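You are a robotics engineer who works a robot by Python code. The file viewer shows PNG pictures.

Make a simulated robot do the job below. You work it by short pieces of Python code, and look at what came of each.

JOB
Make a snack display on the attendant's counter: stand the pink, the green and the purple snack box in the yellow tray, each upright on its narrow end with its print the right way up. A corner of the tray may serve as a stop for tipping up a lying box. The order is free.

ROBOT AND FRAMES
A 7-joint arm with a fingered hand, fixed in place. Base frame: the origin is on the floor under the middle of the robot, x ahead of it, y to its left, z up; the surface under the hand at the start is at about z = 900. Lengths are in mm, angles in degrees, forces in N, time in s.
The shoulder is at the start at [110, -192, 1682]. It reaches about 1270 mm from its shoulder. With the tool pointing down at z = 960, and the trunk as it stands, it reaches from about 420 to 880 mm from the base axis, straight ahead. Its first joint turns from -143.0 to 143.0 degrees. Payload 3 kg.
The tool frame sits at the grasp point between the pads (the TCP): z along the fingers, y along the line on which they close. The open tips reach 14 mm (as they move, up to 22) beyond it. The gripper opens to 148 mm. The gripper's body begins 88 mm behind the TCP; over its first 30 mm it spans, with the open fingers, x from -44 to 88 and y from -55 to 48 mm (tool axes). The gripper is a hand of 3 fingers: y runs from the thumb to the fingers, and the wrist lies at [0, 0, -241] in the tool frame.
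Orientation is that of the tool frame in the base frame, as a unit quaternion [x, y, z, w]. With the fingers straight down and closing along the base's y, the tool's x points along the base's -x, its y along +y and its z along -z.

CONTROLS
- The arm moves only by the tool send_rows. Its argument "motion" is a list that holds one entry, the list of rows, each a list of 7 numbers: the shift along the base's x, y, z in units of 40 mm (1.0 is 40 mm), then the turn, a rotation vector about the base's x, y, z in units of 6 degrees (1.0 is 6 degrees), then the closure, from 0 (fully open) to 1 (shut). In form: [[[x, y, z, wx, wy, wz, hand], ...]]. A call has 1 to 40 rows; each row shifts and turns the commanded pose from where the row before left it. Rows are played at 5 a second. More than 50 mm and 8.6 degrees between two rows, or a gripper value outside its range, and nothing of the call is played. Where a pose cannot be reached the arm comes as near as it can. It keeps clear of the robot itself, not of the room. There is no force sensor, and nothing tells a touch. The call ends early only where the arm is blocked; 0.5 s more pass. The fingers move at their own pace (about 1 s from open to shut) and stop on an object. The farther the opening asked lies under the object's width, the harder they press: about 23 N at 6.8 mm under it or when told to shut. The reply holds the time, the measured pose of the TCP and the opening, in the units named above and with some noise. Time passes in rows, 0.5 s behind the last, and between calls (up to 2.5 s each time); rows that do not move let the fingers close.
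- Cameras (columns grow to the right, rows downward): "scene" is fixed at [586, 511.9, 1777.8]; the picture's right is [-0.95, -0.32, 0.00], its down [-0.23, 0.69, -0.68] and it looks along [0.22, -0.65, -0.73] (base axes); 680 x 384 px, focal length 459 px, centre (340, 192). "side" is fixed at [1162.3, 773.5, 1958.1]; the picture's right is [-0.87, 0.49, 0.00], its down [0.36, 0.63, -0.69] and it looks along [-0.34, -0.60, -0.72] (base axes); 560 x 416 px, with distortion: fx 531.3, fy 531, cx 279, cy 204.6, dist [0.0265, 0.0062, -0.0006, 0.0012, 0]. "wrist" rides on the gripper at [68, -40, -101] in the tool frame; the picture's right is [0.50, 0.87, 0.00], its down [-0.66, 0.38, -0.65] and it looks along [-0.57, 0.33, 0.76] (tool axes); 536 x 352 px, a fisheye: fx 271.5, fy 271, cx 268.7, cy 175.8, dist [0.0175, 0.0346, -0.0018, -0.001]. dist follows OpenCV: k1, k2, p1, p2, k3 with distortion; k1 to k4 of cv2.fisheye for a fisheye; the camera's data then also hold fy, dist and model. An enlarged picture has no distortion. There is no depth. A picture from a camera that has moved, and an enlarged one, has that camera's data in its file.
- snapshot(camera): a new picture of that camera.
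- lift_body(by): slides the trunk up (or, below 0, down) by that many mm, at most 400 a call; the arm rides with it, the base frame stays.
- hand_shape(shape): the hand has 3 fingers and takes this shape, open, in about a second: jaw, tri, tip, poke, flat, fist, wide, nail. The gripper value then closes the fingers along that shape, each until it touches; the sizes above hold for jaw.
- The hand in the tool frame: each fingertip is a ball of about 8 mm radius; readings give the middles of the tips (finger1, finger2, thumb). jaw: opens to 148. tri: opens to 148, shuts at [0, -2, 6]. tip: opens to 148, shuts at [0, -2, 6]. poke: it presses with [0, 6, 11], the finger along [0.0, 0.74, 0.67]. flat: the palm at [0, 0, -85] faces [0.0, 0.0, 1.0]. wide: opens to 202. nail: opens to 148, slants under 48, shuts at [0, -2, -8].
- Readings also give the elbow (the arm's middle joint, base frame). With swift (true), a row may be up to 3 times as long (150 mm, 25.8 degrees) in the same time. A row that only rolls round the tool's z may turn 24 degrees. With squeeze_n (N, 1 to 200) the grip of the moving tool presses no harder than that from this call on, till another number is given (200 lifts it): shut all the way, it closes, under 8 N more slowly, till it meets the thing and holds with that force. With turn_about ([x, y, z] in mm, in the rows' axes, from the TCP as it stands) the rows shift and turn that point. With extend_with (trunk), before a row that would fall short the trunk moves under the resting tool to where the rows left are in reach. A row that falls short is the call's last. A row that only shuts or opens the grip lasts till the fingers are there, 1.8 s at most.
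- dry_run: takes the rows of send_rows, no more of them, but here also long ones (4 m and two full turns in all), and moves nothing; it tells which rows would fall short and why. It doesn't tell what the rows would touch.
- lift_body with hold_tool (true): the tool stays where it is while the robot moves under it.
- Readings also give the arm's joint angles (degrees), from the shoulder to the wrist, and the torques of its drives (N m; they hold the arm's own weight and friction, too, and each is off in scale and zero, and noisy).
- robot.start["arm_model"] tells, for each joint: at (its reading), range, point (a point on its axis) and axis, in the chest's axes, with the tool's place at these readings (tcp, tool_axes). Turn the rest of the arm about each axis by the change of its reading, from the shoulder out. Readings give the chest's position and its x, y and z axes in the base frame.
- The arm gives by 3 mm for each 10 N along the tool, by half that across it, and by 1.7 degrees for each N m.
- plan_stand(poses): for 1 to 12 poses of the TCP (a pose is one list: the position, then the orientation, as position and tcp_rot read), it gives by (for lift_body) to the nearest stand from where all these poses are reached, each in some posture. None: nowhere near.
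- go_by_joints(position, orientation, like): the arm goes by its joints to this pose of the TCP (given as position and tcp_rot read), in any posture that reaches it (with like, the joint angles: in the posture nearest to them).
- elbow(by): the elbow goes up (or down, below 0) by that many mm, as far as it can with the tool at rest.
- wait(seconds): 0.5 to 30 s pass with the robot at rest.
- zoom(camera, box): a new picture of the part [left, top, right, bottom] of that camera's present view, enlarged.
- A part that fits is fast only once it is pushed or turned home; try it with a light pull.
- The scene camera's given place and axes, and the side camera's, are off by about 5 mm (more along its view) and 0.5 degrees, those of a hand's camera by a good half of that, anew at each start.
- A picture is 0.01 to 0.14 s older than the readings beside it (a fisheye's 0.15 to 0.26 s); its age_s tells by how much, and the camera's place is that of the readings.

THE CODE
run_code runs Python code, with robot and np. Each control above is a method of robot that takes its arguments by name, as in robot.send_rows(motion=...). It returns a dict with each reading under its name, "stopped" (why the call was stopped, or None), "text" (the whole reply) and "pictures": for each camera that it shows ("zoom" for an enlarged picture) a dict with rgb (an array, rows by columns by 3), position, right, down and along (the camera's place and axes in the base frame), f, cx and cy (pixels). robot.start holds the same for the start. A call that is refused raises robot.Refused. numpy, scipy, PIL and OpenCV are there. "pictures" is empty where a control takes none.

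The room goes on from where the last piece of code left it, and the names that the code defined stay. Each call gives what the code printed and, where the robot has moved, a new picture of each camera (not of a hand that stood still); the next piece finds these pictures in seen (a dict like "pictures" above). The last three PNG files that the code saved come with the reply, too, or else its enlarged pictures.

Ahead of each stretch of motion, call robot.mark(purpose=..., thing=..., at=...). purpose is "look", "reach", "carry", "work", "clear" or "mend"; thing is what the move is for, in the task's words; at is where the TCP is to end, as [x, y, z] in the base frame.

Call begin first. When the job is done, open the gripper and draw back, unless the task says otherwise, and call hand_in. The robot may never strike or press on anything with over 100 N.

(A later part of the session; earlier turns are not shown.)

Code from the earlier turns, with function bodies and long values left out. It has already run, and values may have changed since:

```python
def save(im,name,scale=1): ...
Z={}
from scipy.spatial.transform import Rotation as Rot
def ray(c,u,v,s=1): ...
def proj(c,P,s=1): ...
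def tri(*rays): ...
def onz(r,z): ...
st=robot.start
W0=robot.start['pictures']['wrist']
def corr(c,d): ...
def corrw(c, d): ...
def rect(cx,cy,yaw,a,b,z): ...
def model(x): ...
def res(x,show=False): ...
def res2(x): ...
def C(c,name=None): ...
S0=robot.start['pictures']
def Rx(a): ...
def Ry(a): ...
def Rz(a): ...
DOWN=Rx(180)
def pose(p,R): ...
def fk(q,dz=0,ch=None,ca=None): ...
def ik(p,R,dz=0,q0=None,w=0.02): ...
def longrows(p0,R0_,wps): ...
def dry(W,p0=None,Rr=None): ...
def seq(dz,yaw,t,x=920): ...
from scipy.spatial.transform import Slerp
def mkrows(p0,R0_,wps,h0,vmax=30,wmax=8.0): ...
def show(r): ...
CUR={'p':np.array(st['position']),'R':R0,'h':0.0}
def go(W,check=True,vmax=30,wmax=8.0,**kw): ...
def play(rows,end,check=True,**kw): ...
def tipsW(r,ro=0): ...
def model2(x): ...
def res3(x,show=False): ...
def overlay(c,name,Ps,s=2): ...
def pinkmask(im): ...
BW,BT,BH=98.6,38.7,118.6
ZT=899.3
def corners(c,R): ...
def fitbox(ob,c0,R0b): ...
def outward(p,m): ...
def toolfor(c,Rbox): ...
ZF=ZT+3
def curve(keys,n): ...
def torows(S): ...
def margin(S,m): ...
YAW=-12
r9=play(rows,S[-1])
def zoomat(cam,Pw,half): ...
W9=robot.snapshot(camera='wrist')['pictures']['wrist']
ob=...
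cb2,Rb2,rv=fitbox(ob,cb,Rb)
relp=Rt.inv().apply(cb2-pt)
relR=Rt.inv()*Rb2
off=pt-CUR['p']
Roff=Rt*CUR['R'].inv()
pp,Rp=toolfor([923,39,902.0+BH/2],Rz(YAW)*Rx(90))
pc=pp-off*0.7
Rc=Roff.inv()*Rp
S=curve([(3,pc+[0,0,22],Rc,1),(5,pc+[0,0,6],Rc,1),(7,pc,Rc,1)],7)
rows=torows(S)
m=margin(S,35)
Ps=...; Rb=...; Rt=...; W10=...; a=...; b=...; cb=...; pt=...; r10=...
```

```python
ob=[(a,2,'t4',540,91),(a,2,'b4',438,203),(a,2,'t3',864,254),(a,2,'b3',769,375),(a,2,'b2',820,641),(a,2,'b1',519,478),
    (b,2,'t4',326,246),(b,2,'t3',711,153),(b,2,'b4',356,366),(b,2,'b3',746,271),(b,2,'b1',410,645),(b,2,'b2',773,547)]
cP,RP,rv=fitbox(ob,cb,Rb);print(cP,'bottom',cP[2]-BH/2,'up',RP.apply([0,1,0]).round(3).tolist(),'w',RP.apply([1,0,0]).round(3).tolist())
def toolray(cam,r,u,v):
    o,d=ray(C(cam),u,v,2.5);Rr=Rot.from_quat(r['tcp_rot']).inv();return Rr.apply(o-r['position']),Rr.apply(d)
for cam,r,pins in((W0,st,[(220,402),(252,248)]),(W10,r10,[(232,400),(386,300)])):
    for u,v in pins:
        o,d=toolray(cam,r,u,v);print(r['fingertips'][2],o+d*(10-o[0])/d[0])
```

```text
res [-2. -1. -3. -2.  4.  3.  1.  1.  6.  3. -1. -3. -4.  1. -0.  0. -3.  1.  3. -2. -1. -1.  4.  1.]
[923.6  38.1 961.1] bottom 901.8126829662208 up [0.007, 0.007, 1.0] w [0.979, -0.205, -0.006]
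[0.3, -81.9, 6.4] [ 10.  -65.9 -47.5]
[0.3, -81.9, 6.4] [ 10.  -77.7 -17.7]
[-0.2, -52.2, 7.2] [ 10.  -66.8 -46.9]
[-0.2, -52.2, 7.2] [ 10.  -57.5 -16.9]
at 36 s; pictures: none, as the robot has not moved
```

```python
ZF=902.0
def spheres(h):
    r=8+74*(1-h)
    rd=np.interp(r,[20,36,52,82],[33,46,57.5,78]);rm=np.interp(r,[20,36,52,82],[54,61,67,67])
    ch=[(r+1,5,10.5),((r+rd)/2,-6,10.5),(rd,-17,12.5),((rd+rm)/2,-32,10),(rm,-46,13),(rm*.66+12,-61,11),(rm*.33+24,-75,11),(36,-92,14)]
    out=[];names=[]
    for n,an in(('f1',30),('f2',150),('th',270)):
        for j,(rr,z,R) in enumerate(ch):
            out.append([rr*np.cos(np.radians(an)),rr*np.sin(np.radians(an)),z,R]);names.append(f'{n}{j}')
    for n,s in(('palm',[0,0,-125,42]),('cam',[73,-43,-106,21]),('w1',[0,0,-180,45]),('w2',[0,0,-235,45])): out.append(s);names.append(n)
    return np.array(out,float),names
def upbox(x,y,yaw,z0): return (np.array([x,y,z0+BH/2]),Rz(yaw),np.array([BW,BT,BH])/2)
OB={'pink':upbox(cP[0],cP[1],-11.8,ZF),'green':upbox(762.1,33.0,18.9,ZT),'purple':upbox(805.4,177.5,111.35,ZT),
    'wallF':(np.array([856,119,923.2]),Rz(0),np.array([2,129,24.])),'wallB':(np.array([1051,119,923.2]),Rz(0),np.array([2,129,24.])),
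    'wallR':(np.array([953.6,-8.5,923.2]),Rz(0),np.array([99,2,24.])),'wallL':(np.array([953.6,247,923.2]),Rz(0),np.array([99,2,24.])),
    'scale':(np.array([1000,-480,942]),Rz(0),np.array([177,185,43.]))}
def sdist(Pw,o):
    q=np.abs(o[1].inv().apply(Pw-o[0]))-o[2]
    return np.linalg.norm(np.maximum(q,0),axis=1)+np.minimum(q.max(1),0)
def clear(S,skip=(),held=None):
    prev=(CUR['p'],CUR['R'],CUR['h'])
    for i,s in enumerate(S):
        best={}
        for t in(.33,.66,1):
            p=prev[0]+(s[0]-prev[0])*t;R=Slerp([0,1],Rot.concatenate([prev[1],s[1]]))(t);h=prev[2]+(s[2]-prev[2])*t
            sp,nm=spheres(h if held is None else 0.62);Pw=R.apply(sp[:,:3])+p;rad=sp[:,3]
            if held is not None:
                g=np.array([[x,y,z] for x in np.linspace(-1,1,9) for y in(-1,0,1) for z in np.linspace(-1,1,9)])*[BW/2,BT/2,BH/2]
                Pw=np.r_[Pw,p+R.apply(held[0]+held[1].apply(g))];rad=np.r_[rad,np.zeros(len(g))];nm=nm+['box']*len(g)
            for k,o in OB.items():
                if k in skip: continue
                d=sdist(Pw,o)-rad;j=d.argmin()
                if k not in best or d[j]<best[k][0]:best[k]=(d[j],nm[j])
        print(i+1,s[0],round(s[2],2),[(k,int(round(v[0])),v[1]) for k,v in sorted(best.items(),key=lambda kv:kv[1][0])[:3]])
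        prev=s
TILT=24
def gpose(x,y,yaw,z0,depth=31):
    R=Rz(yaw)*Ry(-TILT)*DOWN
    # the box's middle plane lies 9 mm toward the thumb; the tips (6 mm ahead) are centred on the box's width
    return np.array([x,y,z0+BH-depth])+Rz(yaw).apply([-2.5,-8.5,0]),R
pg,Rg=gpose(762.1,33.0,18.9,ZT);print(pg)
SAVE=dict(CUR)
# release: open, rising a little
rel=[(CUR['p']+[0,0,3.0],CUR['R'],0.06)]
CUR.update(p=rel[0][0],h=0.06)
p0=CUR['p'];nrm=Rz(YAW).apply([0,-1,0])
SLg=Slerp([0,1],Rot.concatenate([CUR['R'],Rg]))
S=curve([(3,p0+nrm*34+[0,0,26],CUR['R'],0.06),(6,[890,-18,1068],SLg(.22),0.1),(10,[830,-5,1078],SLg(.55),0.22),(14,[775,18,1068],SLg(.88),0.3),(16,pg+[0,0,70],Rg,0.32)],16)
clear(S);rows=torows(S);CUR.update(SAVE)
print(margin(rel+S,0));print(margin(rel+S,35));print(margin(rel+S,-20))
```

```text
[762.5  24.1 986.9]
1 [ 918.7   19.6 1012.4] 0.06 [('pink', 5, 'f11'), ('wallF', 9, 'f20'), ('wallR', 14, 'f12')]
2 [ 916.1    8.4 1021.1] 0.06 [('pink', 9, 'f20'), ('wallF', 17, 'f20'), ('wallR', 19, 'f10')]
3 [ 912.7   -0.6 1030.9] 0.06 [('pink', 13, 'f20'), ('green', 25, 'f20'), ('wallF', 27, 'f20')]
4 [ 907.4   -8.5 1044.1] 0.07 [('pink', 21, 'f20'), ('green', 26, 'f20'), ('wallF', 37, 'f20')]
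5 [ 899.5  -15.2 1058.7] 0.08 [('green', 31, 'f20'), ('pink', 31, 'f10'), ('wallF', 49, 'f20')]
6 [ 890.  -18. 1068.] 0.1 [('green', 37, 'f20'), ('pink', 40, 'f10'), ('wallF', 61, 'f20')]
7 [ 877.7  -16.7 1072. ] 0.12 [('green', 41, 'f20'), ('pink', 49, 'f10'), ('wallF', 70, 'f20')]
8 [ 862.2  -13.6 1075.1] 0.16 [('green', 41, 'f20'), ('pink', 55, 'f10'), ('wallF', 78, 'f20')]
9 [ 845.6   -9.4 1077.2] 0.19 [('green', 39, 'f20'), ('pink', 59, 'f10'), ('wallF', 87, 'f20')]
10 [ 830.   -5. 1078.] 0.22 [('green', 37, 'f20'), ('pink', 62, 'f10'), ('wallF', 97, 'f20')]
11 [ 814.9    0.2 1077.1] 0.24 [('green', 33, 'f20'), ('pink', 64, 'f10'), ('purple', 100, 'th0')]
12 [ 799.5    6.6 1074.8] 0.27 [('green', 28, 'f20'), ('pink', 63, 'f10'), ('purple', 90, 'th0')]
13 [ 785.5   13.  1071.6] 0.28 [('green', 23, 'f20'), ('pink', 63, 'f10'), ('purple', 82, 'th0')]
14 [ 775.   18. 1068.] 0.3 [('green', 20, 'f20'), ('pink', 64, 'f10'), ('purple', 77, 'th0')]
15 [ 767.6   21.5 1063.2] 0.31 [('green', 16, 'f20'), ('pink', 66, 'f10'), ('purple', 74, 'th0')]
16 [ 762.5   24.1 1056.9] 0.32 [('green', 13, 'f20'), ('pink', 66, 'f10'), ('purple', 71, 'th0')]
max step 17.961351123333344 max turn 6.8225961363775784
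every row is in reach
every row is in reach
every row is in reach
at 38 s; pictures: scene, wrist, side
```

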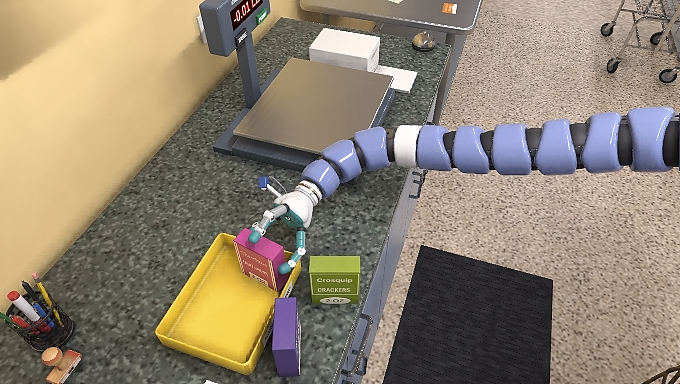

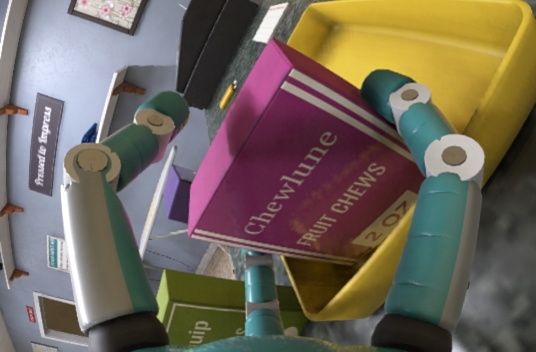

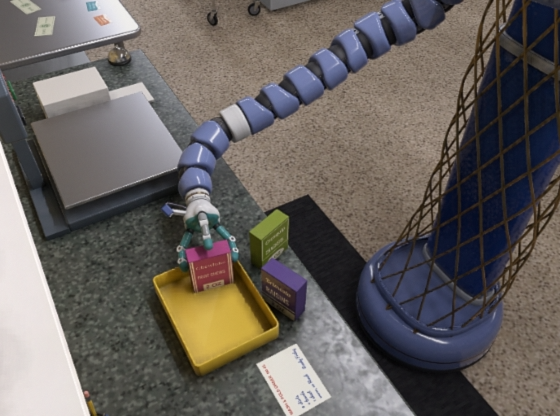

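```python
robot.mark(purpose='clear',thing='pink snack box',at=list(map(float,S[2][0])))
r11=play([[0,0,3/40,0,0,0,0.06],[0,0,0,0,0,0,0.06]],rel[0])
if r11['finger_gap']>130 and r11['stopped'] is None:
    robot.mark(purpose='reach',thing='green snack box',at=list(map(float,pg)))
    r12=play(torows(S),S[-1]);print(r12['text'])
    def boxpts(o): return [o[0]+o[1].apply(o[2]*[x,y,z]) for x in(-1,1) for y in(-1,1) for z in(-1,1)]
    Ps=boxpts(OB['green'])+boxpts(OB['pink'])+boxpts(OB['purple'])+list(tipsW(r12,1.4))
    a=zoomat('scene',[830,50,990],65);b=zoomat('side',[830,50,990],65);W12=robot.snapshot(camera='wrist')['pictures']['wrist']
    overlay(a,'a.png',Ps);overlay(b,'b.png',Ps);overlay(W12,'c.png',Ps,2.5)
```

```text
None t 40.1 p [920.5, 33.4, 1002.2] gap 139.3 tips [[67.2, 38.6, 6.0], [-67.4, 39.6, 6.3], [0.1, -78.1, 5.5]]
  q [30.4, 20.6, -14.6, 3.1, 70.3, -24.9, 79.8] elbow [610.2, -281.4, 1093.8] chest [-19.2, -1.0, 1409.7] tau [-1.29, 16.61, -4.88, 4.14, 2.35, -0.17, 0.26]
  rows 2 err [ 0.7  0.7 -2.7] [-0.2  0.3 -0.3]
max step 17.961351123333344 max turn 6.8225961363775784
NOT PLAYED would fall short: row 10, 11, 12, 13, 14, 15, 16 (row 10: joint 3, 6 at its end (1 is at the shoulder); short by 7.0 mm and 3.0 degrees; another posture of the arm reaches the last pose; with extend_with the robot looks for a place from which the rows are in reach)
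fingertips at the last pose, as now bent (base frame): [[836.0, 9.0, 1076.0], [720.0, -30.0, 1021.0], [741.0, 100.0, 1049.0]]
Traceback (most recent call last):
  File "code33", line 6, in <module>
    r12=play(torows(S),S[-1]);print(r12['text'])
                                    ~~~^^^^^^^^
TypeError: 'NoneType' object is not subscriptable
at 40 s; pictures: scene, wrist, side
```

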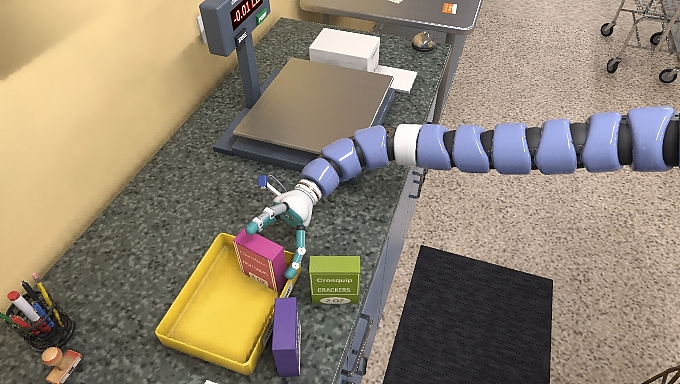

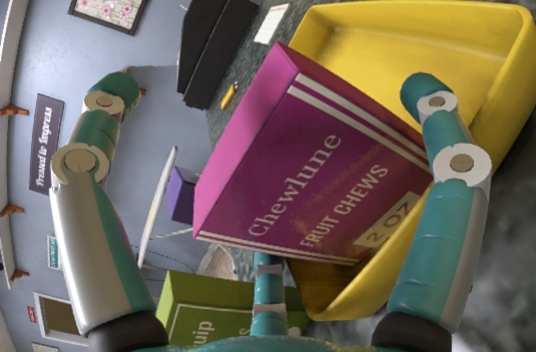

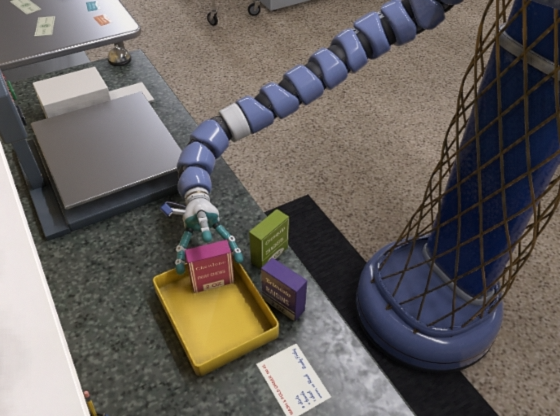

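```python
def testrows(S):
    rows=[];p,R=CUR['p'],CUR['R']
    for pp_,RR,h in S:
        rows.append([float(a) for a in list((pp_-p)/40)+list(np.degrees((RR*R.inv()).as_rotvec())/6)+[h]]);p,R=pp_,RR
    d=robot.dry_run(motion=[rows]);return d.get('would fall short','ok')[:60]
SAVE=dict(CUR);p0=CUR['p']
back=[(p0+nrm*14+[0,0,9],CUR['R'],0.06),(p0+nrm*27+[0,0,17],CUR['R'],0.06),(p0+nrm*38+[0,0,24],CUR['R'],0.06)]
for dz in(0,40,70,100,130):
  for m in(0,-15,-30,-45):
    CUR.update(p=back[-1][0]);u=np.array([0,0,dz])
    z1=max(1068,back[-1][0][2]+dz)
    S=curve([(3,np.array([890,-12,z1])-u,SLg(.22),0.1),(7,outward([830,-5,max(1078,(z1+1070)/2)],m/2)-u,SLg(.55),0.22),(11,outward([775,18,1068],m)-u,SLg(.88),0.3),(13,outward(pg,m)+[0,0,70]-u,Rg,0.32),(17,outward(pg,m)-u,Rg,0.32),(21,outward(pg,m)+[0,0,62]-u,Rg,0.32)],21)
    CUR.update(SAVE)
    print(dz,m,testrows(back+S))
```

```text
0 0 row 10, 11, 12, 13, 14, 15, 16 (row 10: joint 3, 6 at its en
0 -15 row 10, 11, 12, 13, 14, 15, 16 (row 10: joint 3, 6 at its en
0 -30 row 10, 11, 12, 13, 14, 15, 16 (row 10: joint 3, 6 at its en
0 -45 ok
40 0 ok
40 -15 ok
40 -30 ok
40 -45 row 10, 11, 12, 13, 14, 15 (row 10: joint 3, 6 at its end (1
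70 0 ok
70 -15 ok
70 -30 ok
70 -45 row 10, 11, 12, 13, 14 (row 10: joint 3, 6 at its end (1 is 
100 0 ok
100 -15 ok
100 -30 ok
100 -45 ok
130 0 ok
130 -15 ok
130 -30 ok
130 -45 ok
at 40 s; pictures: scene, wrist, side
```

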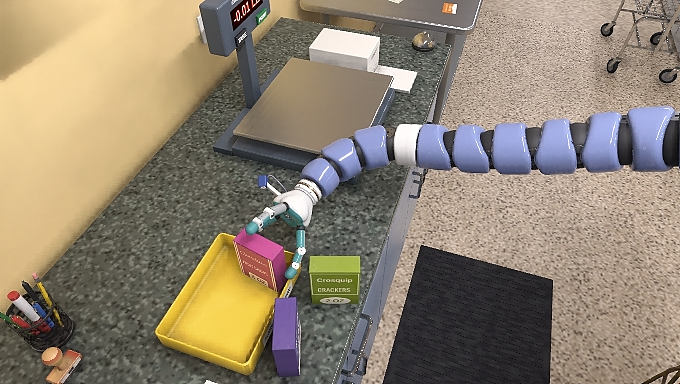

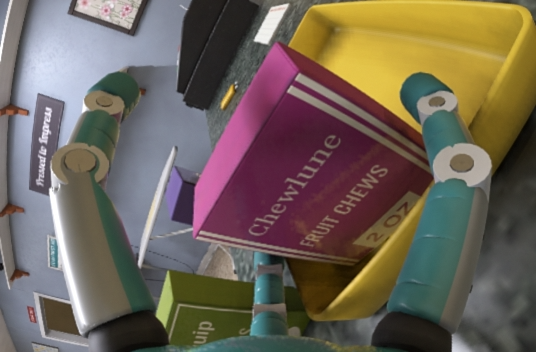

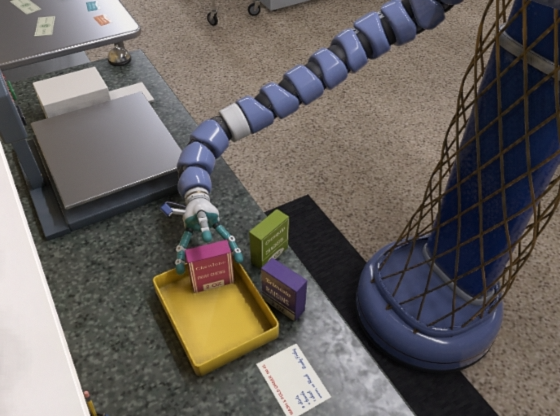

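```python
p0=CUR['p']
back=[(p0+nrm*12+[0,0,5],CUR['R'],0.06),(p0+nrm*27+[0,0,9],CUR['R'],0.06),(p0+nrm*40+[0,0,12],CUR['R'],0.06)]
clear(back)
robot.mark(purpose='clear',thing='pink snack box',at=list(map(float,back[-1][0]+[0,0,65])))
r12=play(torows(back),back[-1])
if r12 and r12['stopped'] is None:
    r13=robot.lift_body(by=65);show(r13);CUR['p']=CUR['p']+[0,0,65]
    S=curve([(3,[888,-6,1082],SLg(.22),0.1),(7,[835,2,1079],SLg(.55),0.22),(11,[778,18,1068],SLg(.88),0.3),(13,pg+[0,0,70],Rg,0.32)],13)
    clear(S)
    robot.mark(purpose='reach',thing='green snack box',at=list(map(float,pg)))
    r14=play(torows(S),S[-1])
    def boxpts(o): return [o[0]+o[1].apply(o[2]*[x,y,z]) for x in(-1,1) for y in(-1,1) for z in(-1,1)]
    if r14:
        print(r14['text'])
        Ps=boxpts(OB['green'])+boxpts(OB['pink'])+boxpts(OB['purple'])+list(tipsW(r14,1.4))
        a=zoomat('scene',[830,50,990],65);b=zoomat('side',[830,50,990],65);W14=robot.snapshot(camera='wrist')['pictures']['wrist']
        overlay(a,'a.png',Ps);overlay(b,'b.png',Ps);overlay(W14,'c.png',Ps,2.5)
```

```text
1 [ 917.3   20.9 1009.9] 0.06 [('pink', 4, 'f11'), ('wallF', 8, 'f20'), ('wallR', 13, 'f12')]
2 [ 914.2    6.3 1013.9] 0.06 [('pink', 8, 'f10'), ('wallF', 13, 'f20'), ('wallR', 15, 'f10')]
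3 [ 911.5   -6.4 1016.9] 0.06 [('pink', 16, 'f20'), ('wallF', 18, 'f20'), ('wallR', 19, 'f10')]
max step 15.524174696260014 max turn 0.0
None t 41.8 p [913.6, -5.0, 1014.0] gap 139.3 tips [[67.2, 38.6, 6.0], [-67.4, 39.6, 6.3], [0.1, -78.1, 5.5]]
  q [36.2, 19.9, -16.3, 4.3, 66.4, -26.2, 83.3] elbow [593.4, -309.2, 1088.7] chest [-19.3, -1.2, 1409.7] tau [-1.49, 16.15, -5.29, 4.53, 2.46, -0.25, 0.28]
  rows 3 err [ 2.1  1.4 -2.9] [-0.2  0.3 -0.3]
None t 43.2 p [912.1, -5.7, 1078.1] gap 139.3 tips [[67.2, 38.6, 6.0], [-67.4, 39.6, 6.3], [0.1, -78.1, 5.5]]
  q [35.9, 20.0, -16.1, 4.3, 66.7, -26.2, 83.2] elbow [595.8, -306.4, 1152.5] chest [-19.3, -2.1, 1474.3] tau [-0.67, 16.97, -4.61, 2.27, 2.47, -0.13, 0.25]
1 [ 905.1   -6.4 1082. ] 0.07 [('pink', 29, 'f20'), ('green', 32, 'f20'), ('wallF', 82, 'f20')]
2 [ 897.2   -6.2 1082. ] 0.08 [('green', 31, 'f20'), ('pink', 34, 'f20'), ('wallF', 81, 'f20')]
3 [ 888.   -6. 1082.] 0.1 [('green', 31, 'f20'), ('pink', 41, 'f10'), ('wallF', 81, 'f20')]
4 [ 876.8   -5.1 1081.8] 0.12 [('green', 32, 'f20'), ('pink', 46, 'f10'), ('wallF', 82, 'f20')]
5 [ 863.5   -3.2 1081.1] 0.16 [('green', 34, 'f20'), ('pink', 51, 'f10'), ('wallF', 84, 'f20')]
6 [ 849.2   -0.7 1080.1] 0.19 [('green', 33, 'f20'), ('pink', 55, 'f10'), ('wallF', 89, 'f20')]
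7 [ 835.    2. 1079.] 0.22 [('green', 32, 'f20'), ('pink', 58, 'f10'), ('wallF', 95, 'f20')]
8 [ 820.2    5.4 1077.3] 0.24 [('green', 30, 'f20'), ('pink', 60, 'f10'), ('purple', 97, 'th0')]
9 [ 804.5    9.6 1074.8] 0.27 [('green', 27, 'f20'), ('pink', 61, 'f10'), ('purple', 87, 'th0')]
10 [ 789.8   14.1 1071.6] 0.28 [('green', 23, 'f20'), ('pink', 61, 'f10'), ('purple', 80, 'th0')]
11 [ 778.   18. 1068.] 0.3 [('green', 20, 'f20'), ('pink', 62, 'f10'), ('purple', 75, 'th0')]
12 [ 769.2   21.2 1063.1] 0.31 [('green', 17, 'f20'), ('pink', 64, 'f10'), ('purple', 73, 'th0')]
13 [ 762.5   24.1 1056.9] 0.32 [('green', 13, 'f20'), ('pink', 66, 'f10'), ('purple', 71, 'th0')]
max step 16.457724587971136 max turn 6.822596136377574
None t 47.2 p [763.3, 23.8, 1054.4] gap 100.2 tips [[50.2, 29.7, 5.7], [-51.5, 29.7, 6.8], [0.6, -58.8, 6.0]]
  q [-28.2, 11.3, 23.4, 28.0, 48.5, -38.6, 114.6] elbow [509.8, -175.9, 1179.9] chest [-21.3, -0.7, 1476.5] tau [-0.56, 14.79, 1.93, 2.3, -0.52, 0.43, 0.28]
  rows 13 err [ 0.8 -0.3 -2.5] [ 0.2 -0.2 -0.2]
time: 47.2
position: [763.3, 23.8, 1054.4]
tcp_rot: [0.965, 0.159, 0.207, -0.035]
finger_gap: 100.2
shape: jaw
fingertips: [[50.2, 29.7, 5.7], [-51.5, 29.7, 6.8], [0.6, -58.8, 6.0]]
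joint angles: [-28.2, 11.3, 23.4, 28.0, 48.5, -38.6, 114.6]
joint torques: [-0.56, 14.79, 1.93, 2.3, -0.52, 0.43, 0.28]
elbow: [509.8, -175.9, 1179.9]
joints allow a turn about the tool's z of: [50.0, -290.0]
trunk travel left (down, up): [-675.0, 215.0]
chest position: [-21.3, -0.7, 1476.5]
chest axes: [[0.9999, 0.0001, 0.0138], [-0.0001, 1.0, 0.001], [-0.0138, -0.001, 0.9999]]
at 47 s; pictures: scene, wrist, side, a.png, b.png, c.png
```

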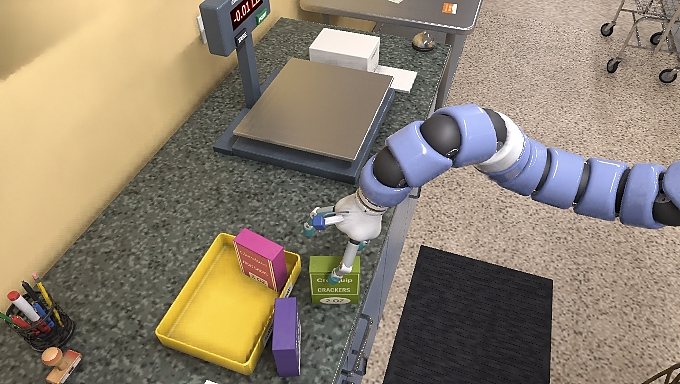

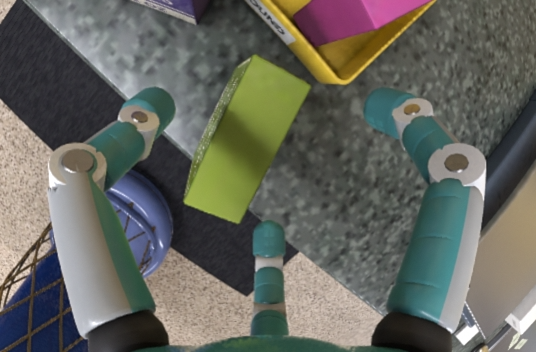

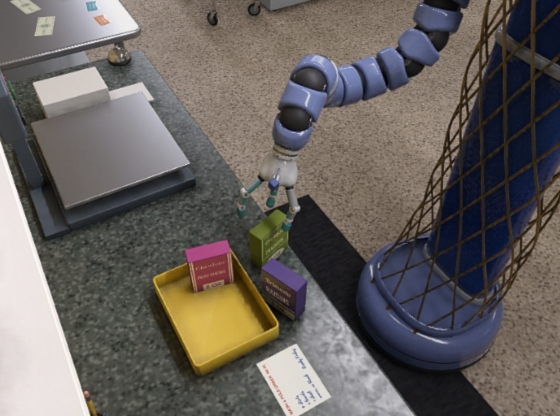

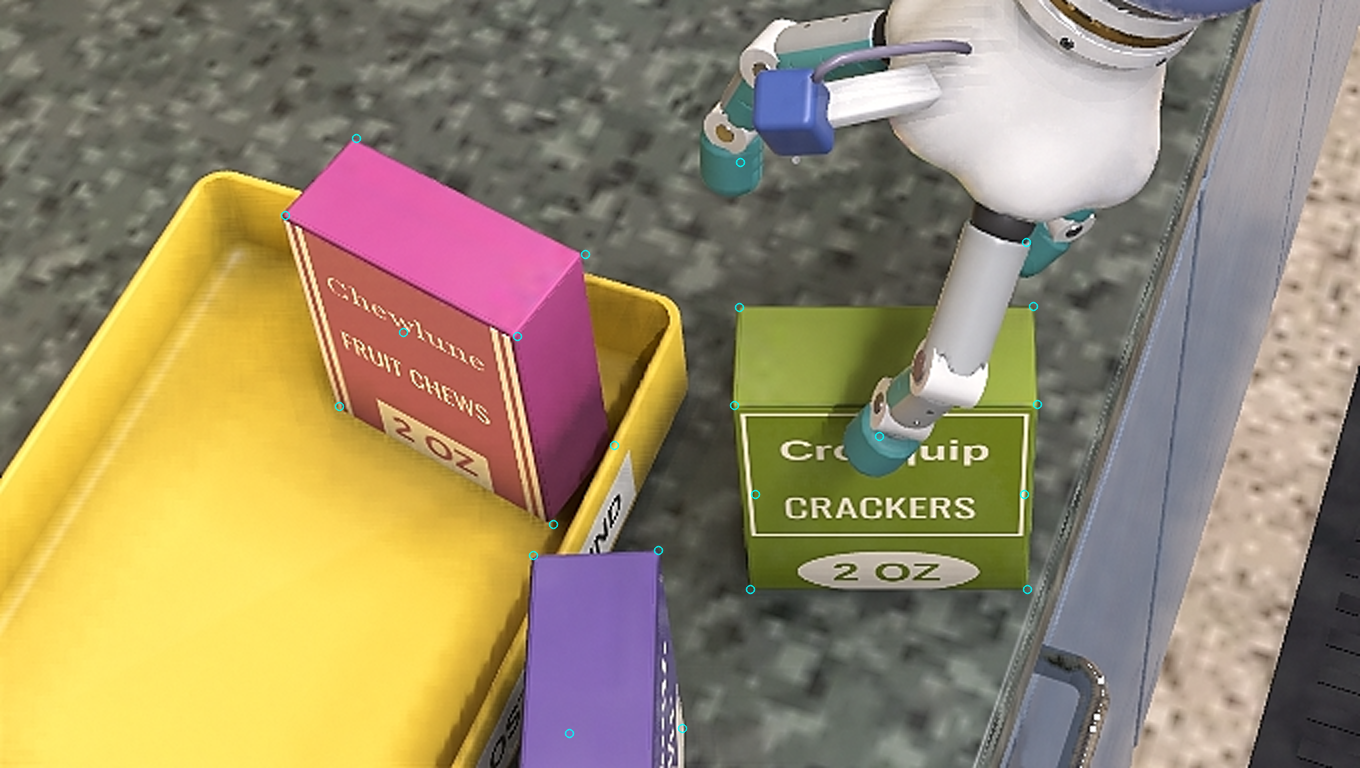

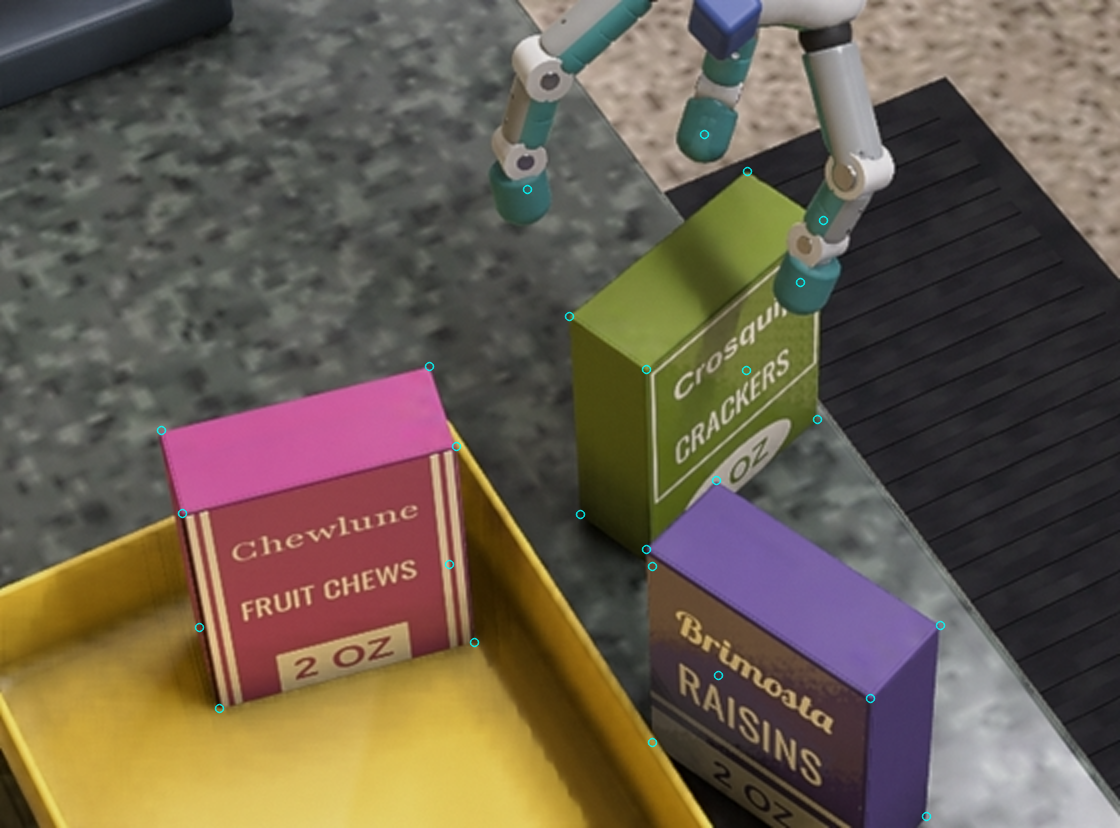

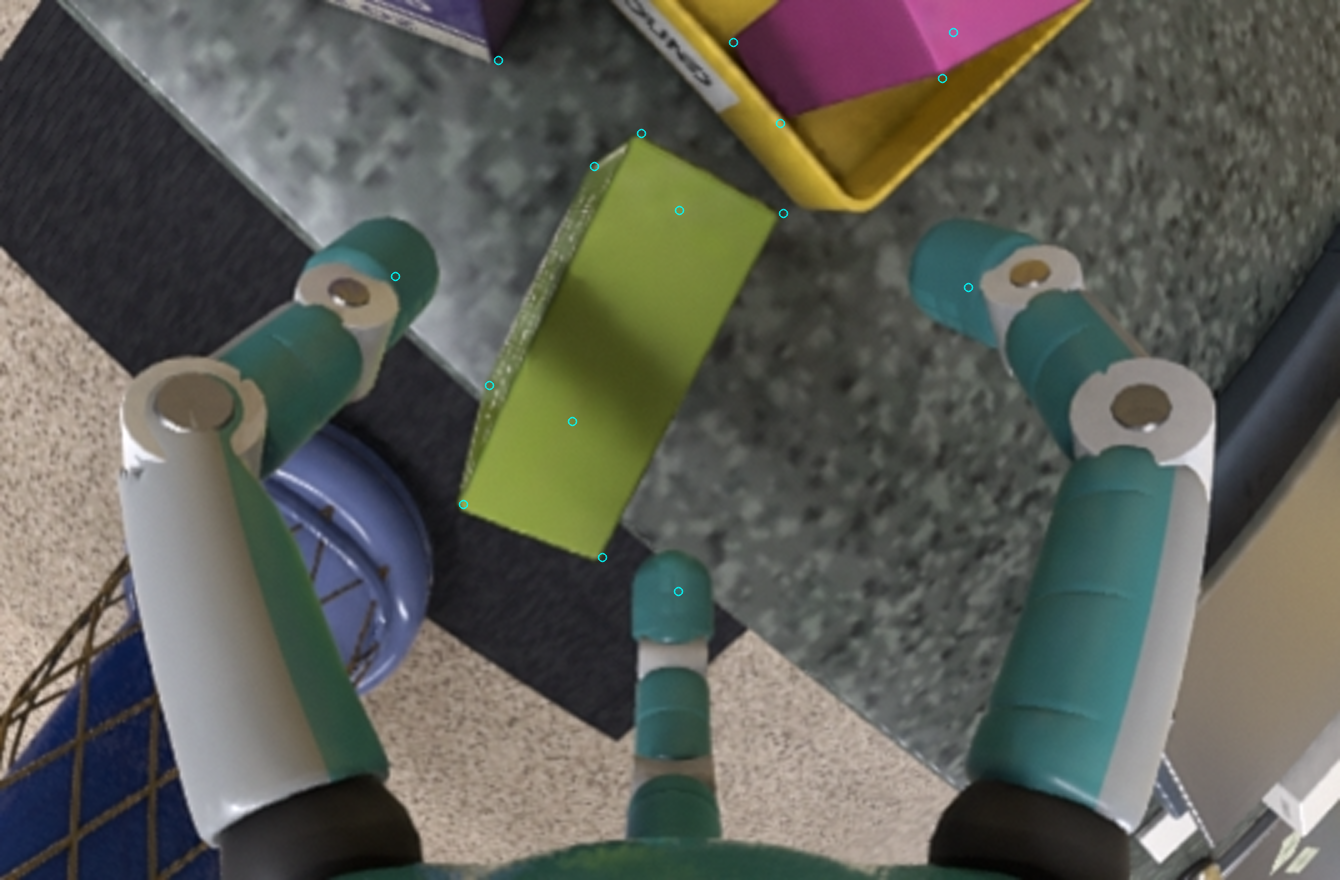

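```python
pgc=pg+[-0.5,0,2.0]
S=curve([(3,pgc+[0,0,22],Rg,0.32),(5,pgc,Rg,0.34)],5)
clear(S)
robot.mark(purpose='reach',thing='green snack box',at=list(map(float,pg)))
r15=play(torows(S),S[-1])
def pose_ok(r,tol=5):
    return r is not None and r['stopped'] is None and 'out of reach' not in r['text'] and np.linalg.norm(np.array(r['position'])-CUR['p'])<tol
def still(o,name):
    # the box's colour patch must lie where the model puts it (scene camera)
    c=robot.snapshot(camera='wrist')['pictures']['wrist'];overlay(c,name,boxpts(o),2.5);return c
if pose_ok(r15,6):
    W15=still(OB['green'],'c.png')
    im=W15['rgb'].astype(int);g=(im[...,1]>im[...,2]+35)&(im[...,1]>im[...,0]+5)
    top=OB['green'][0]+[0,0,BH/2]
    uv=proj(C(W15),np.array([top+OB['green'][1].apply([x,y,0]) for x in(-40,0,40) for y in(-13,13)])).round().astype(int)
    hit=[bool(g[v,u]) for u,v in uv if 0<=u<536 and 0<=v<352];print(hit)
    if sum(hit)>=len(hit)-1:
        r16=play([[0,0,0,0,0,0,1.0]],(CUR['p'],CUR['R'],1.0),squeeze_n=12)
        Ps=boxpts(OB['green'])
        a=zoomat('scene',[762,33,980],45);b=zoomat('side',[762,33,980],45);W16=robot.snapshot(camera='wrist')['pictures']['wrist']
        overlay(a,'a.png',Ps);overlay(b,'b.png',Ps);overlay(W16,'c.png',Ps,2.5)
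```

```text
1 [ 762.2   24.1 1039.8] 0.32 [('green', 8, 'f20'), ('pink', 56, 'f10'), ('purple', 66, 'th0')]
2 [ 762.1   24.1 1024.5] 0.32 [('green', 8, 'f20'), ('pink', 49, 'f10'), ('purple', 64, 'th0')]
3 [ 762.    24.1 1010.9] 0.32 [('green', 8, 'f20'), ('pink', 46, 'f10'), ('purple', 64, 'th0')]
4 [762.   24.1 999. ] 0.33 [('green', 8, 'f10'), ('pink', 46, 'f10'), ('purple', 64, 'th0')]
5 [762.   24.1 988.9] 0.34 [('green', 7, 'f10'), ('pink', 46, 'f10'), ('wallF', 58, 'f10')]
max step 17.08229465139723 max turn 4.5122368102510636e-15
None t 48.8 p [762.0, 21.9, 987.3] gap 96.4 tips [[48.7, 27.9, 5.8], [-48.3, 27.2, 6.4], [0.1, -56.2, 6.2]]
  q [-35.8, 8.6, 28.7, 25.6, 52.2, -33.7, 115.2] elbow [491.7, -193.3, 1163.7] chest [-19.9, -1.5, 1485.3] tau [-1.47, 12.08, 3.26, 2.44, -0.43, 0.09, 0.21]
  rows 5 err [ 0.  -2.2 -1.6] [ 0.1 -0.1 -0.2]
[False, True, True, True, True, True]
None t 51.5 p [762.6, 22.3, 986.2] gap 49.4 tips [[22.1, 15.2, 3.8], [-21.7, 16.1, 3.8], [-0.9, -34.1, 5.3]]
  q [-35.9, 8.6, 28.7, 25.6, 52.2, -33.7, 115.2] elbow [491.7, -193.3, 1163.7] chest [-19.9, -1.5, 1485.4] tau [-1.09, 12.78, 4.27, 2.77, -0.49, 0.69, 0.3]
  rows 1 err [ 0.6 -1.8 -2.7] [ 0.1  0.  -0. ]
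at 51 s; pictures: scene, wrist, side, a.png, b.png, c.png
```

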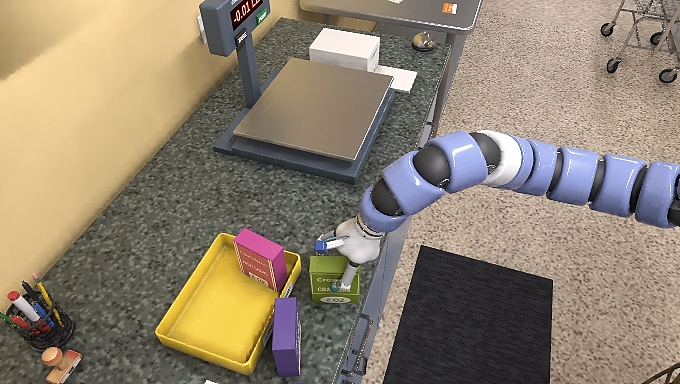

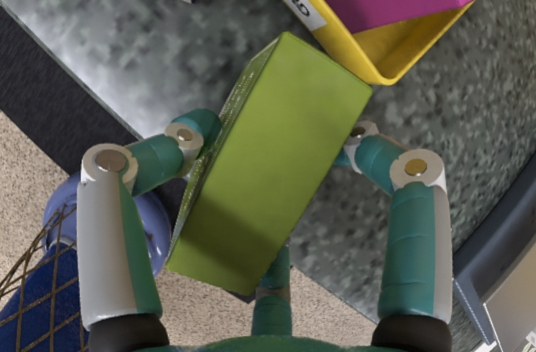

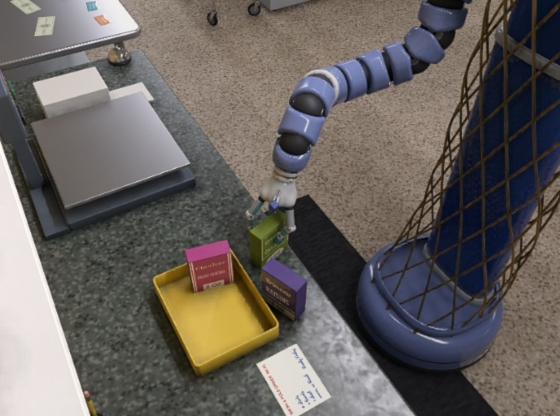

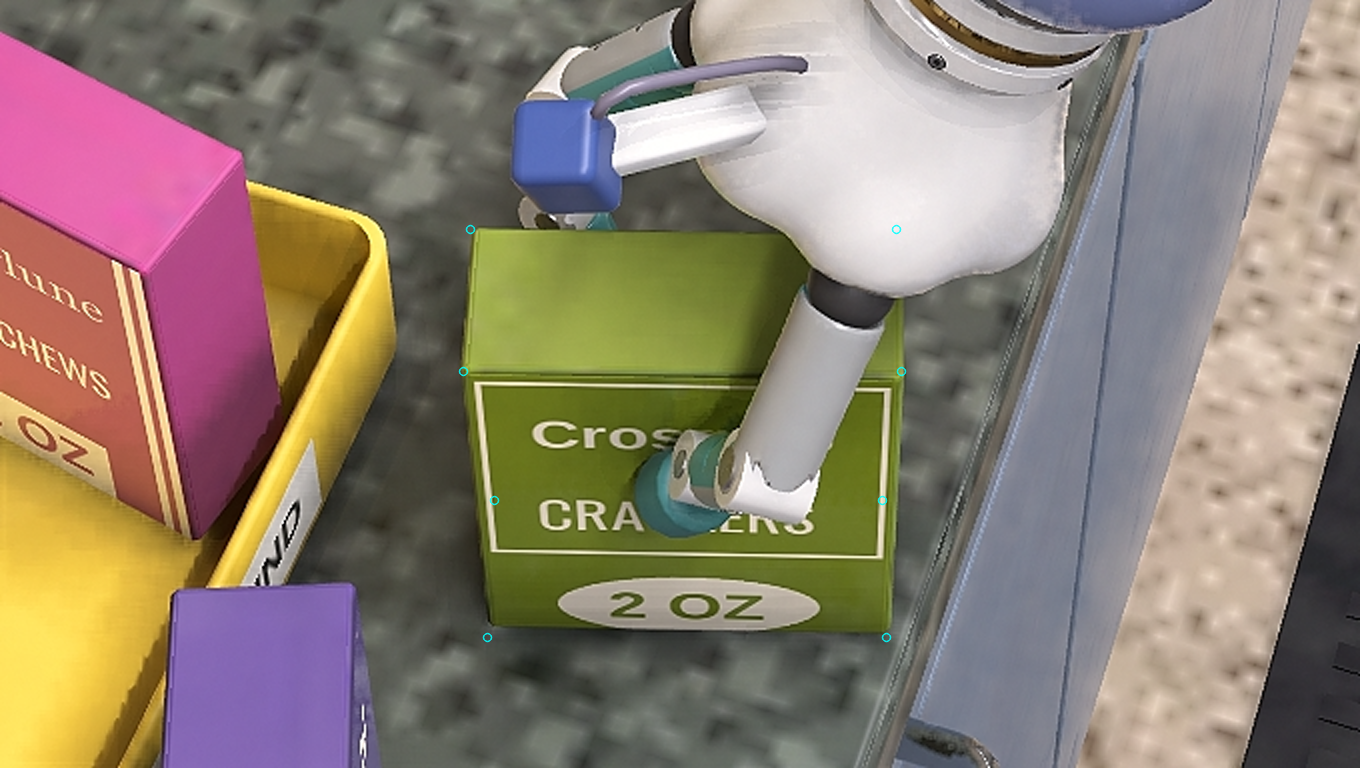

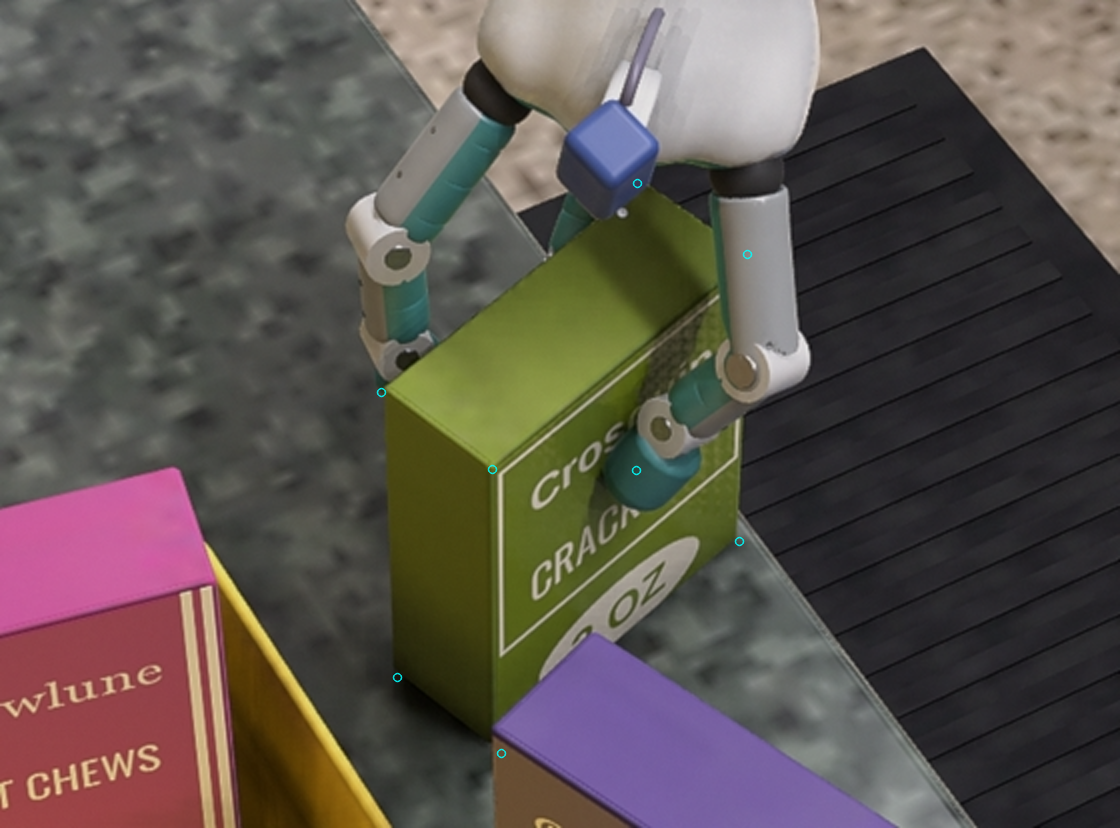

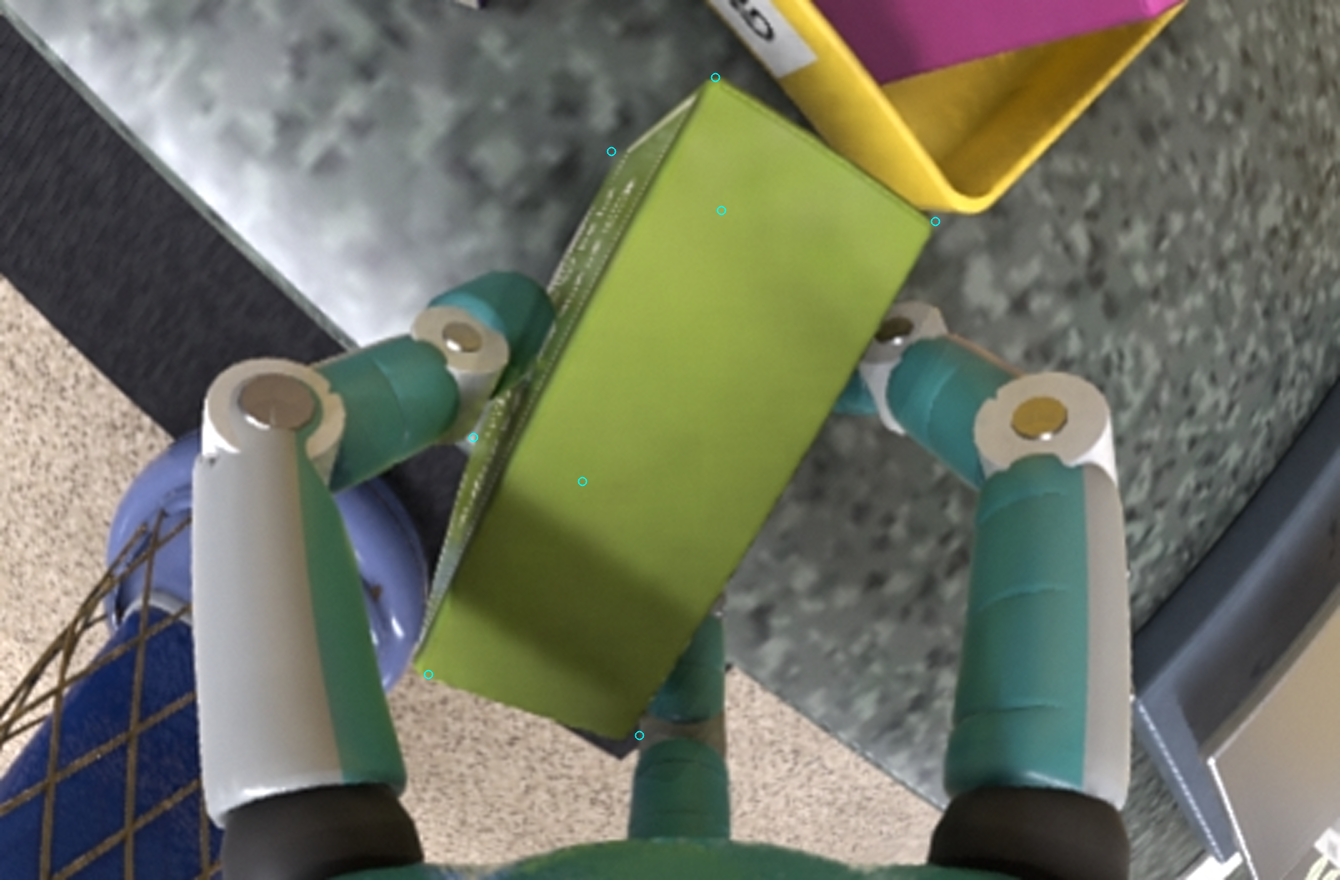

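```python
Rt=Rot.from_quat(r16['tcp_rot']);pt=np.array(r16['position'])
hp=Rt.inv().apply(np.array([761.7,32.0,ZT+BH/2])-pt);hR=Rt.inv()*Rz(18.4)
def toolfor2(c,Rbox):
    R_=Rbox*hR.inv();return np.array(c)-R_.apply(hp),R_
ppg,Rpg=toolfor2([923.5,119,ZF+BH/2],Rz(YAW));print(ppg)
SLc=Slerp([0,1],Rot.concatenate([CUR['R'],Rpg]));p0=CUR['p']
S=curve([(2,p0+[3,2,28],CUR['R'],1),(5,[790,48,1080],CUR['R'],1),(8,[838,80,1122],SLc(.15),1),(11,[895,104,1124],SLc(.75),1),(13,ppg+[-2,0,118],Rpg,1)],13)
clear(S,skip=('green',),held=(hp,hR))
print(testrows(S))
for dz in(0,40,70,100):
    for m in(0,30,40,50,60):
        S2=[(outward(ppg,m)+[0,0,z+dz],Rpg,1) for z in(90-dz/2,50-dz/3,25,0)]
        print(dz,m,testrows(S+S2),end=' | ')
    print()
```

```text
[919.4 110.2 988.9]
1 [ 762.9   24.7 1001.5] 1.0 [('wallF', 39, 'box'), ('wallR', 55, 'box'), ('purple', 56, 'box')]
2 [ 765.    26.1 1016.9] 1.0 [('wallF', 37, 'box'), ('wallR', 54, 'box'), ('pink', 55, 'box')]
3 [ 770.1   30.6 1036.9] 1.0 [('wallF', 32, 'box'), ('pink', 50, 'box'), ('purple', 51, 'box')]
4 [ 779.2   38.9 1059.9] 1.0 [('wallF', 31, 'box'), ('pink', 43, 'box'), ('purple', 44, 'box')]
5 [ 790.   48. 1080.] 1.0 [('pink', 34, 'box'), ('wallF', 38, 'box'), ('purple', 39, 'box')]
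6 [ 803.5   58.1 1098.1] 1.0 [('pink', 22, 'box'), ('purple', 35, 'box'), ('wallF', 52, 'box')]
7 [ 820.3   69.6 1114.3] 1.0 [('pink', 12, 'box'), ('purple', 30, 'box'), ('wallF', 69, 'box')]
8 [ 838.   80. 1122.] 1.0 [('pink', 13, 'box'), ('purple', 28, 'box'), ('wallF', 83, 'box')]
9 [ 857.4   89.3 1123.1] 1.0 [('pink', 20, 'box'), ('purple', 23, 'box'), ('wallF', 88, 'box')]
10 [ 877.9   97.9 1123.8] 1.0 [('purple', 21, 'box'), ('pink', 23, 'box'), ('wallF', 89, 'box')]
11 [ 895.  104. 1124.] 1.0 [('purple', 20, 'box'), ('pink', 29, 'box'), ('wallF', 90, 'box')]
12 [ 907.6  107.9 1118.5] 1.0 [('purple', 22, 'box'), ('pink', 34, 'box'), ('wallF', 84, 'box')]
13 [ 917.4  110.2 1106.9] 1.0 [('purple', 29, 'box'), ('pink', 37, 'box'), ('wallF', 74, 'box')]
ok
0 0 ok | 0 30 ok | 0 40 ok | 0 50 ok | 0 60 ok | 
40 0 ok | 40 30 ok | 40 40 ok | 40 50 ok | 40 60 ok | 
70 0 ok | 70 30 ok | 70 40 ok | 70 50 ok | 70 60 ok | 
100 0 ok | 100 30 ok | 100 40 ok | 100 50 ok | 100 60 ok |
at 51 s; pictures: scene, wrist, side
```

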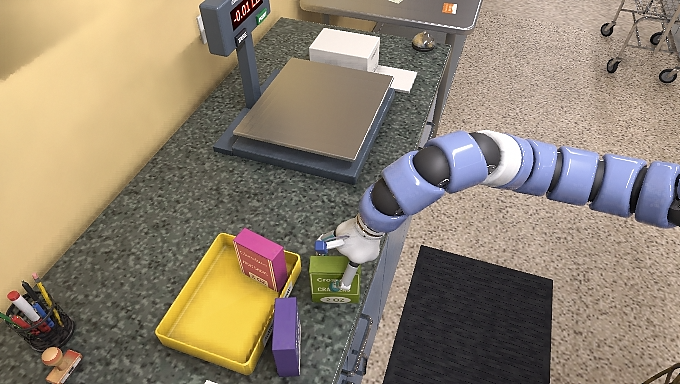

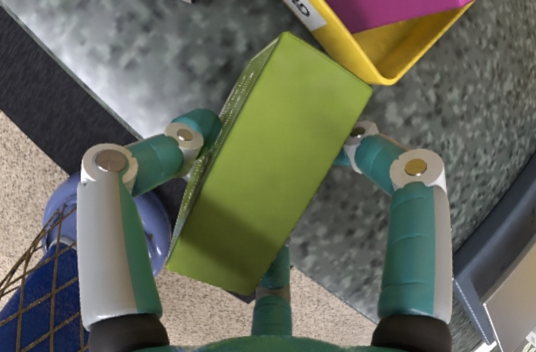

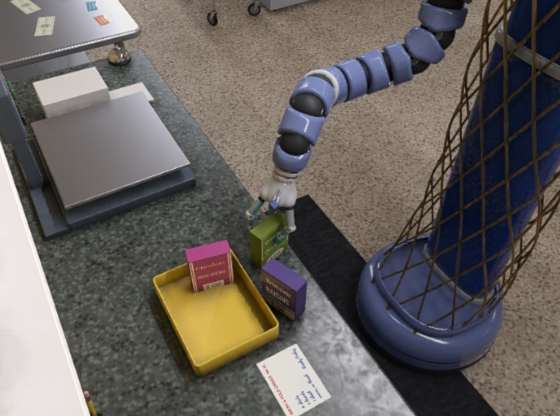

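```python
S=curve([(2,p0+[2,2,32],CUR['R'],1),(5,[783,50,1088],CUR['R'],1),(8,[832,85,1128],SLc(.15),1),(11,[897,105,1124],SLc(.8),1),(13,ppg+[-1,0,98],Rpg,1),(15,ppg+[0,0,55],Rpg,1)],15)
clear(S,skip=('green',),held=(hp,hR))
robot.mark(purpose='carry',thing='green snack box',at=list(map(float,ppg)))
r17=play(torows(S),S[-1])
if r17:
    print(r17['text'])
    Rt=Rot.from_quat(r17['tcp_rot']);pt=np.array(r17['position'])
    o=(pt+Rt.apply(hp),Rt*hR,OB['green'][2]);Ps=boxpts(o)
    a=zoomat('scene',o[0],50);b=zoomat('side',o[0],50);W17=robot.snapshot(camera='wrist')['pictures']['wrist']
    overlay(a,'a.png',Ps);overlay(b,'b.png',Ps);overlay(W17,'c.png',Ps,2.5)
```

```text
1 [ 762.6   24.7 1003.7] 1.0 [('wallF', 39, 'box'), ('wallR', 55, 'box'), ('purple', 56, 'box')]
2 [ 764.    26.1 1020.9] 1.0 [('wallF', 38, 'box'), ('purple', 55, 'box'), ('wallR', 55, 'box')]
3 [ 767.6   31.  1042.8] 1.0 [('wallF', 35, 'box'), ('purple', 50, 'box'), ('pink', 52, 'box')]
4 [ 774.4   40.  1067.3] 1.0 [('wallF', 36, 'box'), ('purple', 42, 'box'), ('pink', 48, 'box')]
5 [ 783.   50. 1088.] 1.0 [('purple', 35, 'box'), ('pink', 41, 'box'), ('wallF', 47, 'box')]
6 [ 795.6   61.4 1105.8] 1.0 [('purple', 29, 'box'), ('pink', 31, 'box'), ('wallF', 62, 'box')]
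7 [ 813.    74.3 1121.3] 1.0 [('pink', 23, 'box'), ('purple', 27, 'box'), ('wallF', 77, 'box')]
8 [ 832.   85. 1128.] 1.0 [('pink', 23, 'box'), ('purple', 28, 'box'), ('wallF', 89, 'box')]
9 [ 854.    93.2 1127.5] 1.0 [('purple', 24, 'box'), ('pink', 27, 'box'), ('wallF', 93, 'box')]
10 [ 878.1  100.1 1126.2] 1.0 [('purple', 22, 'box'), ('pink', 28, 'box'), ('wallF', 92, 'box')]
11 [ 897.  105. 1124.] 1.0 [('purple', 21, 'box'), ('pink', 31, 'box'), ('wallF', 90, 'box')]
12 [ 910.9  108.5 1109.8] 1.0 [('purple', 22, 'box'), ('pink', 34, 'box'), ('wallF', 76, 'box')]
13 [ 918.4  110.2 1086.9] 1.0 [('purple', 30, 'box'), ('pink', 37, 'box'), ('wallF', 54, 'box')]
14 [ 919.1  110.2 1066.2] 1.0 [('pink', 32, 'f20'), ('purple', 34, 'box'), ('wallF', 35, 'box')]
15 [ 919.4  110.2 1043.9] 1.0 [('wallF', 16, 'box'), ('pink', 22, 'f20'), ('purple', 35, 'box')]
max step 26.959016593292624 max turn 6.597089375418021
None t 55.9 p [921.5, 109.4, 1041.1] gap 48.0 tips [[23.2, 13.8, 4.1], [-22.3, 14.2, 4.0], [-0.4, -36.2, 5.9]]
  q [-57.9, 24.3, 22.5, 6.0, 1.5, -27.0, 117.4] elbow [571.5, 66.1, 1293.1] chest [-19.7, 0.6, 1479.8] tau [-0.68, 16.96, 2.04, 6.87, -0.57, 0.62, 0.22]
  rows 15 err [ 2.1 -0.8 -2.8] [0.  0.  0.5]
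time: 55.9
position: [921.5, 109.4, 1041.1]
tcp_rot: [0.974, -0.094, 0.207, 0.019]
finger_gap: 48.0
shape: jaw
fingertips: [[23.2, 13.8, 4.1], [-22.3, 14.2, 4.0], [-0.4, -36.2, 5.9]]
joint angles: [-57.9, 24.3, 22.5, 6.0, 1.5, -27.0, 117.4]
joint torques: [-0.68, 16.96, 2.04, 6.87, -0.57, 0.62, 0.22]
elbow: [571.5, 66.1, 1293.1]
joints allow a turn about the tool's z of: [50.0, -290.0]
trunk travel left (down, up): [-677.0, 213.0]
chest position: [-19.7, 0.6, 1479.8]
chest axes: [[0.9999, 0.0, 0.0133], [0.0, 1.0, 0.0001], [-0.0133, -0.0001, 0.9999]]
at 56 s; pictures: scene, wrist, side, a.png, b.png, c.png
```

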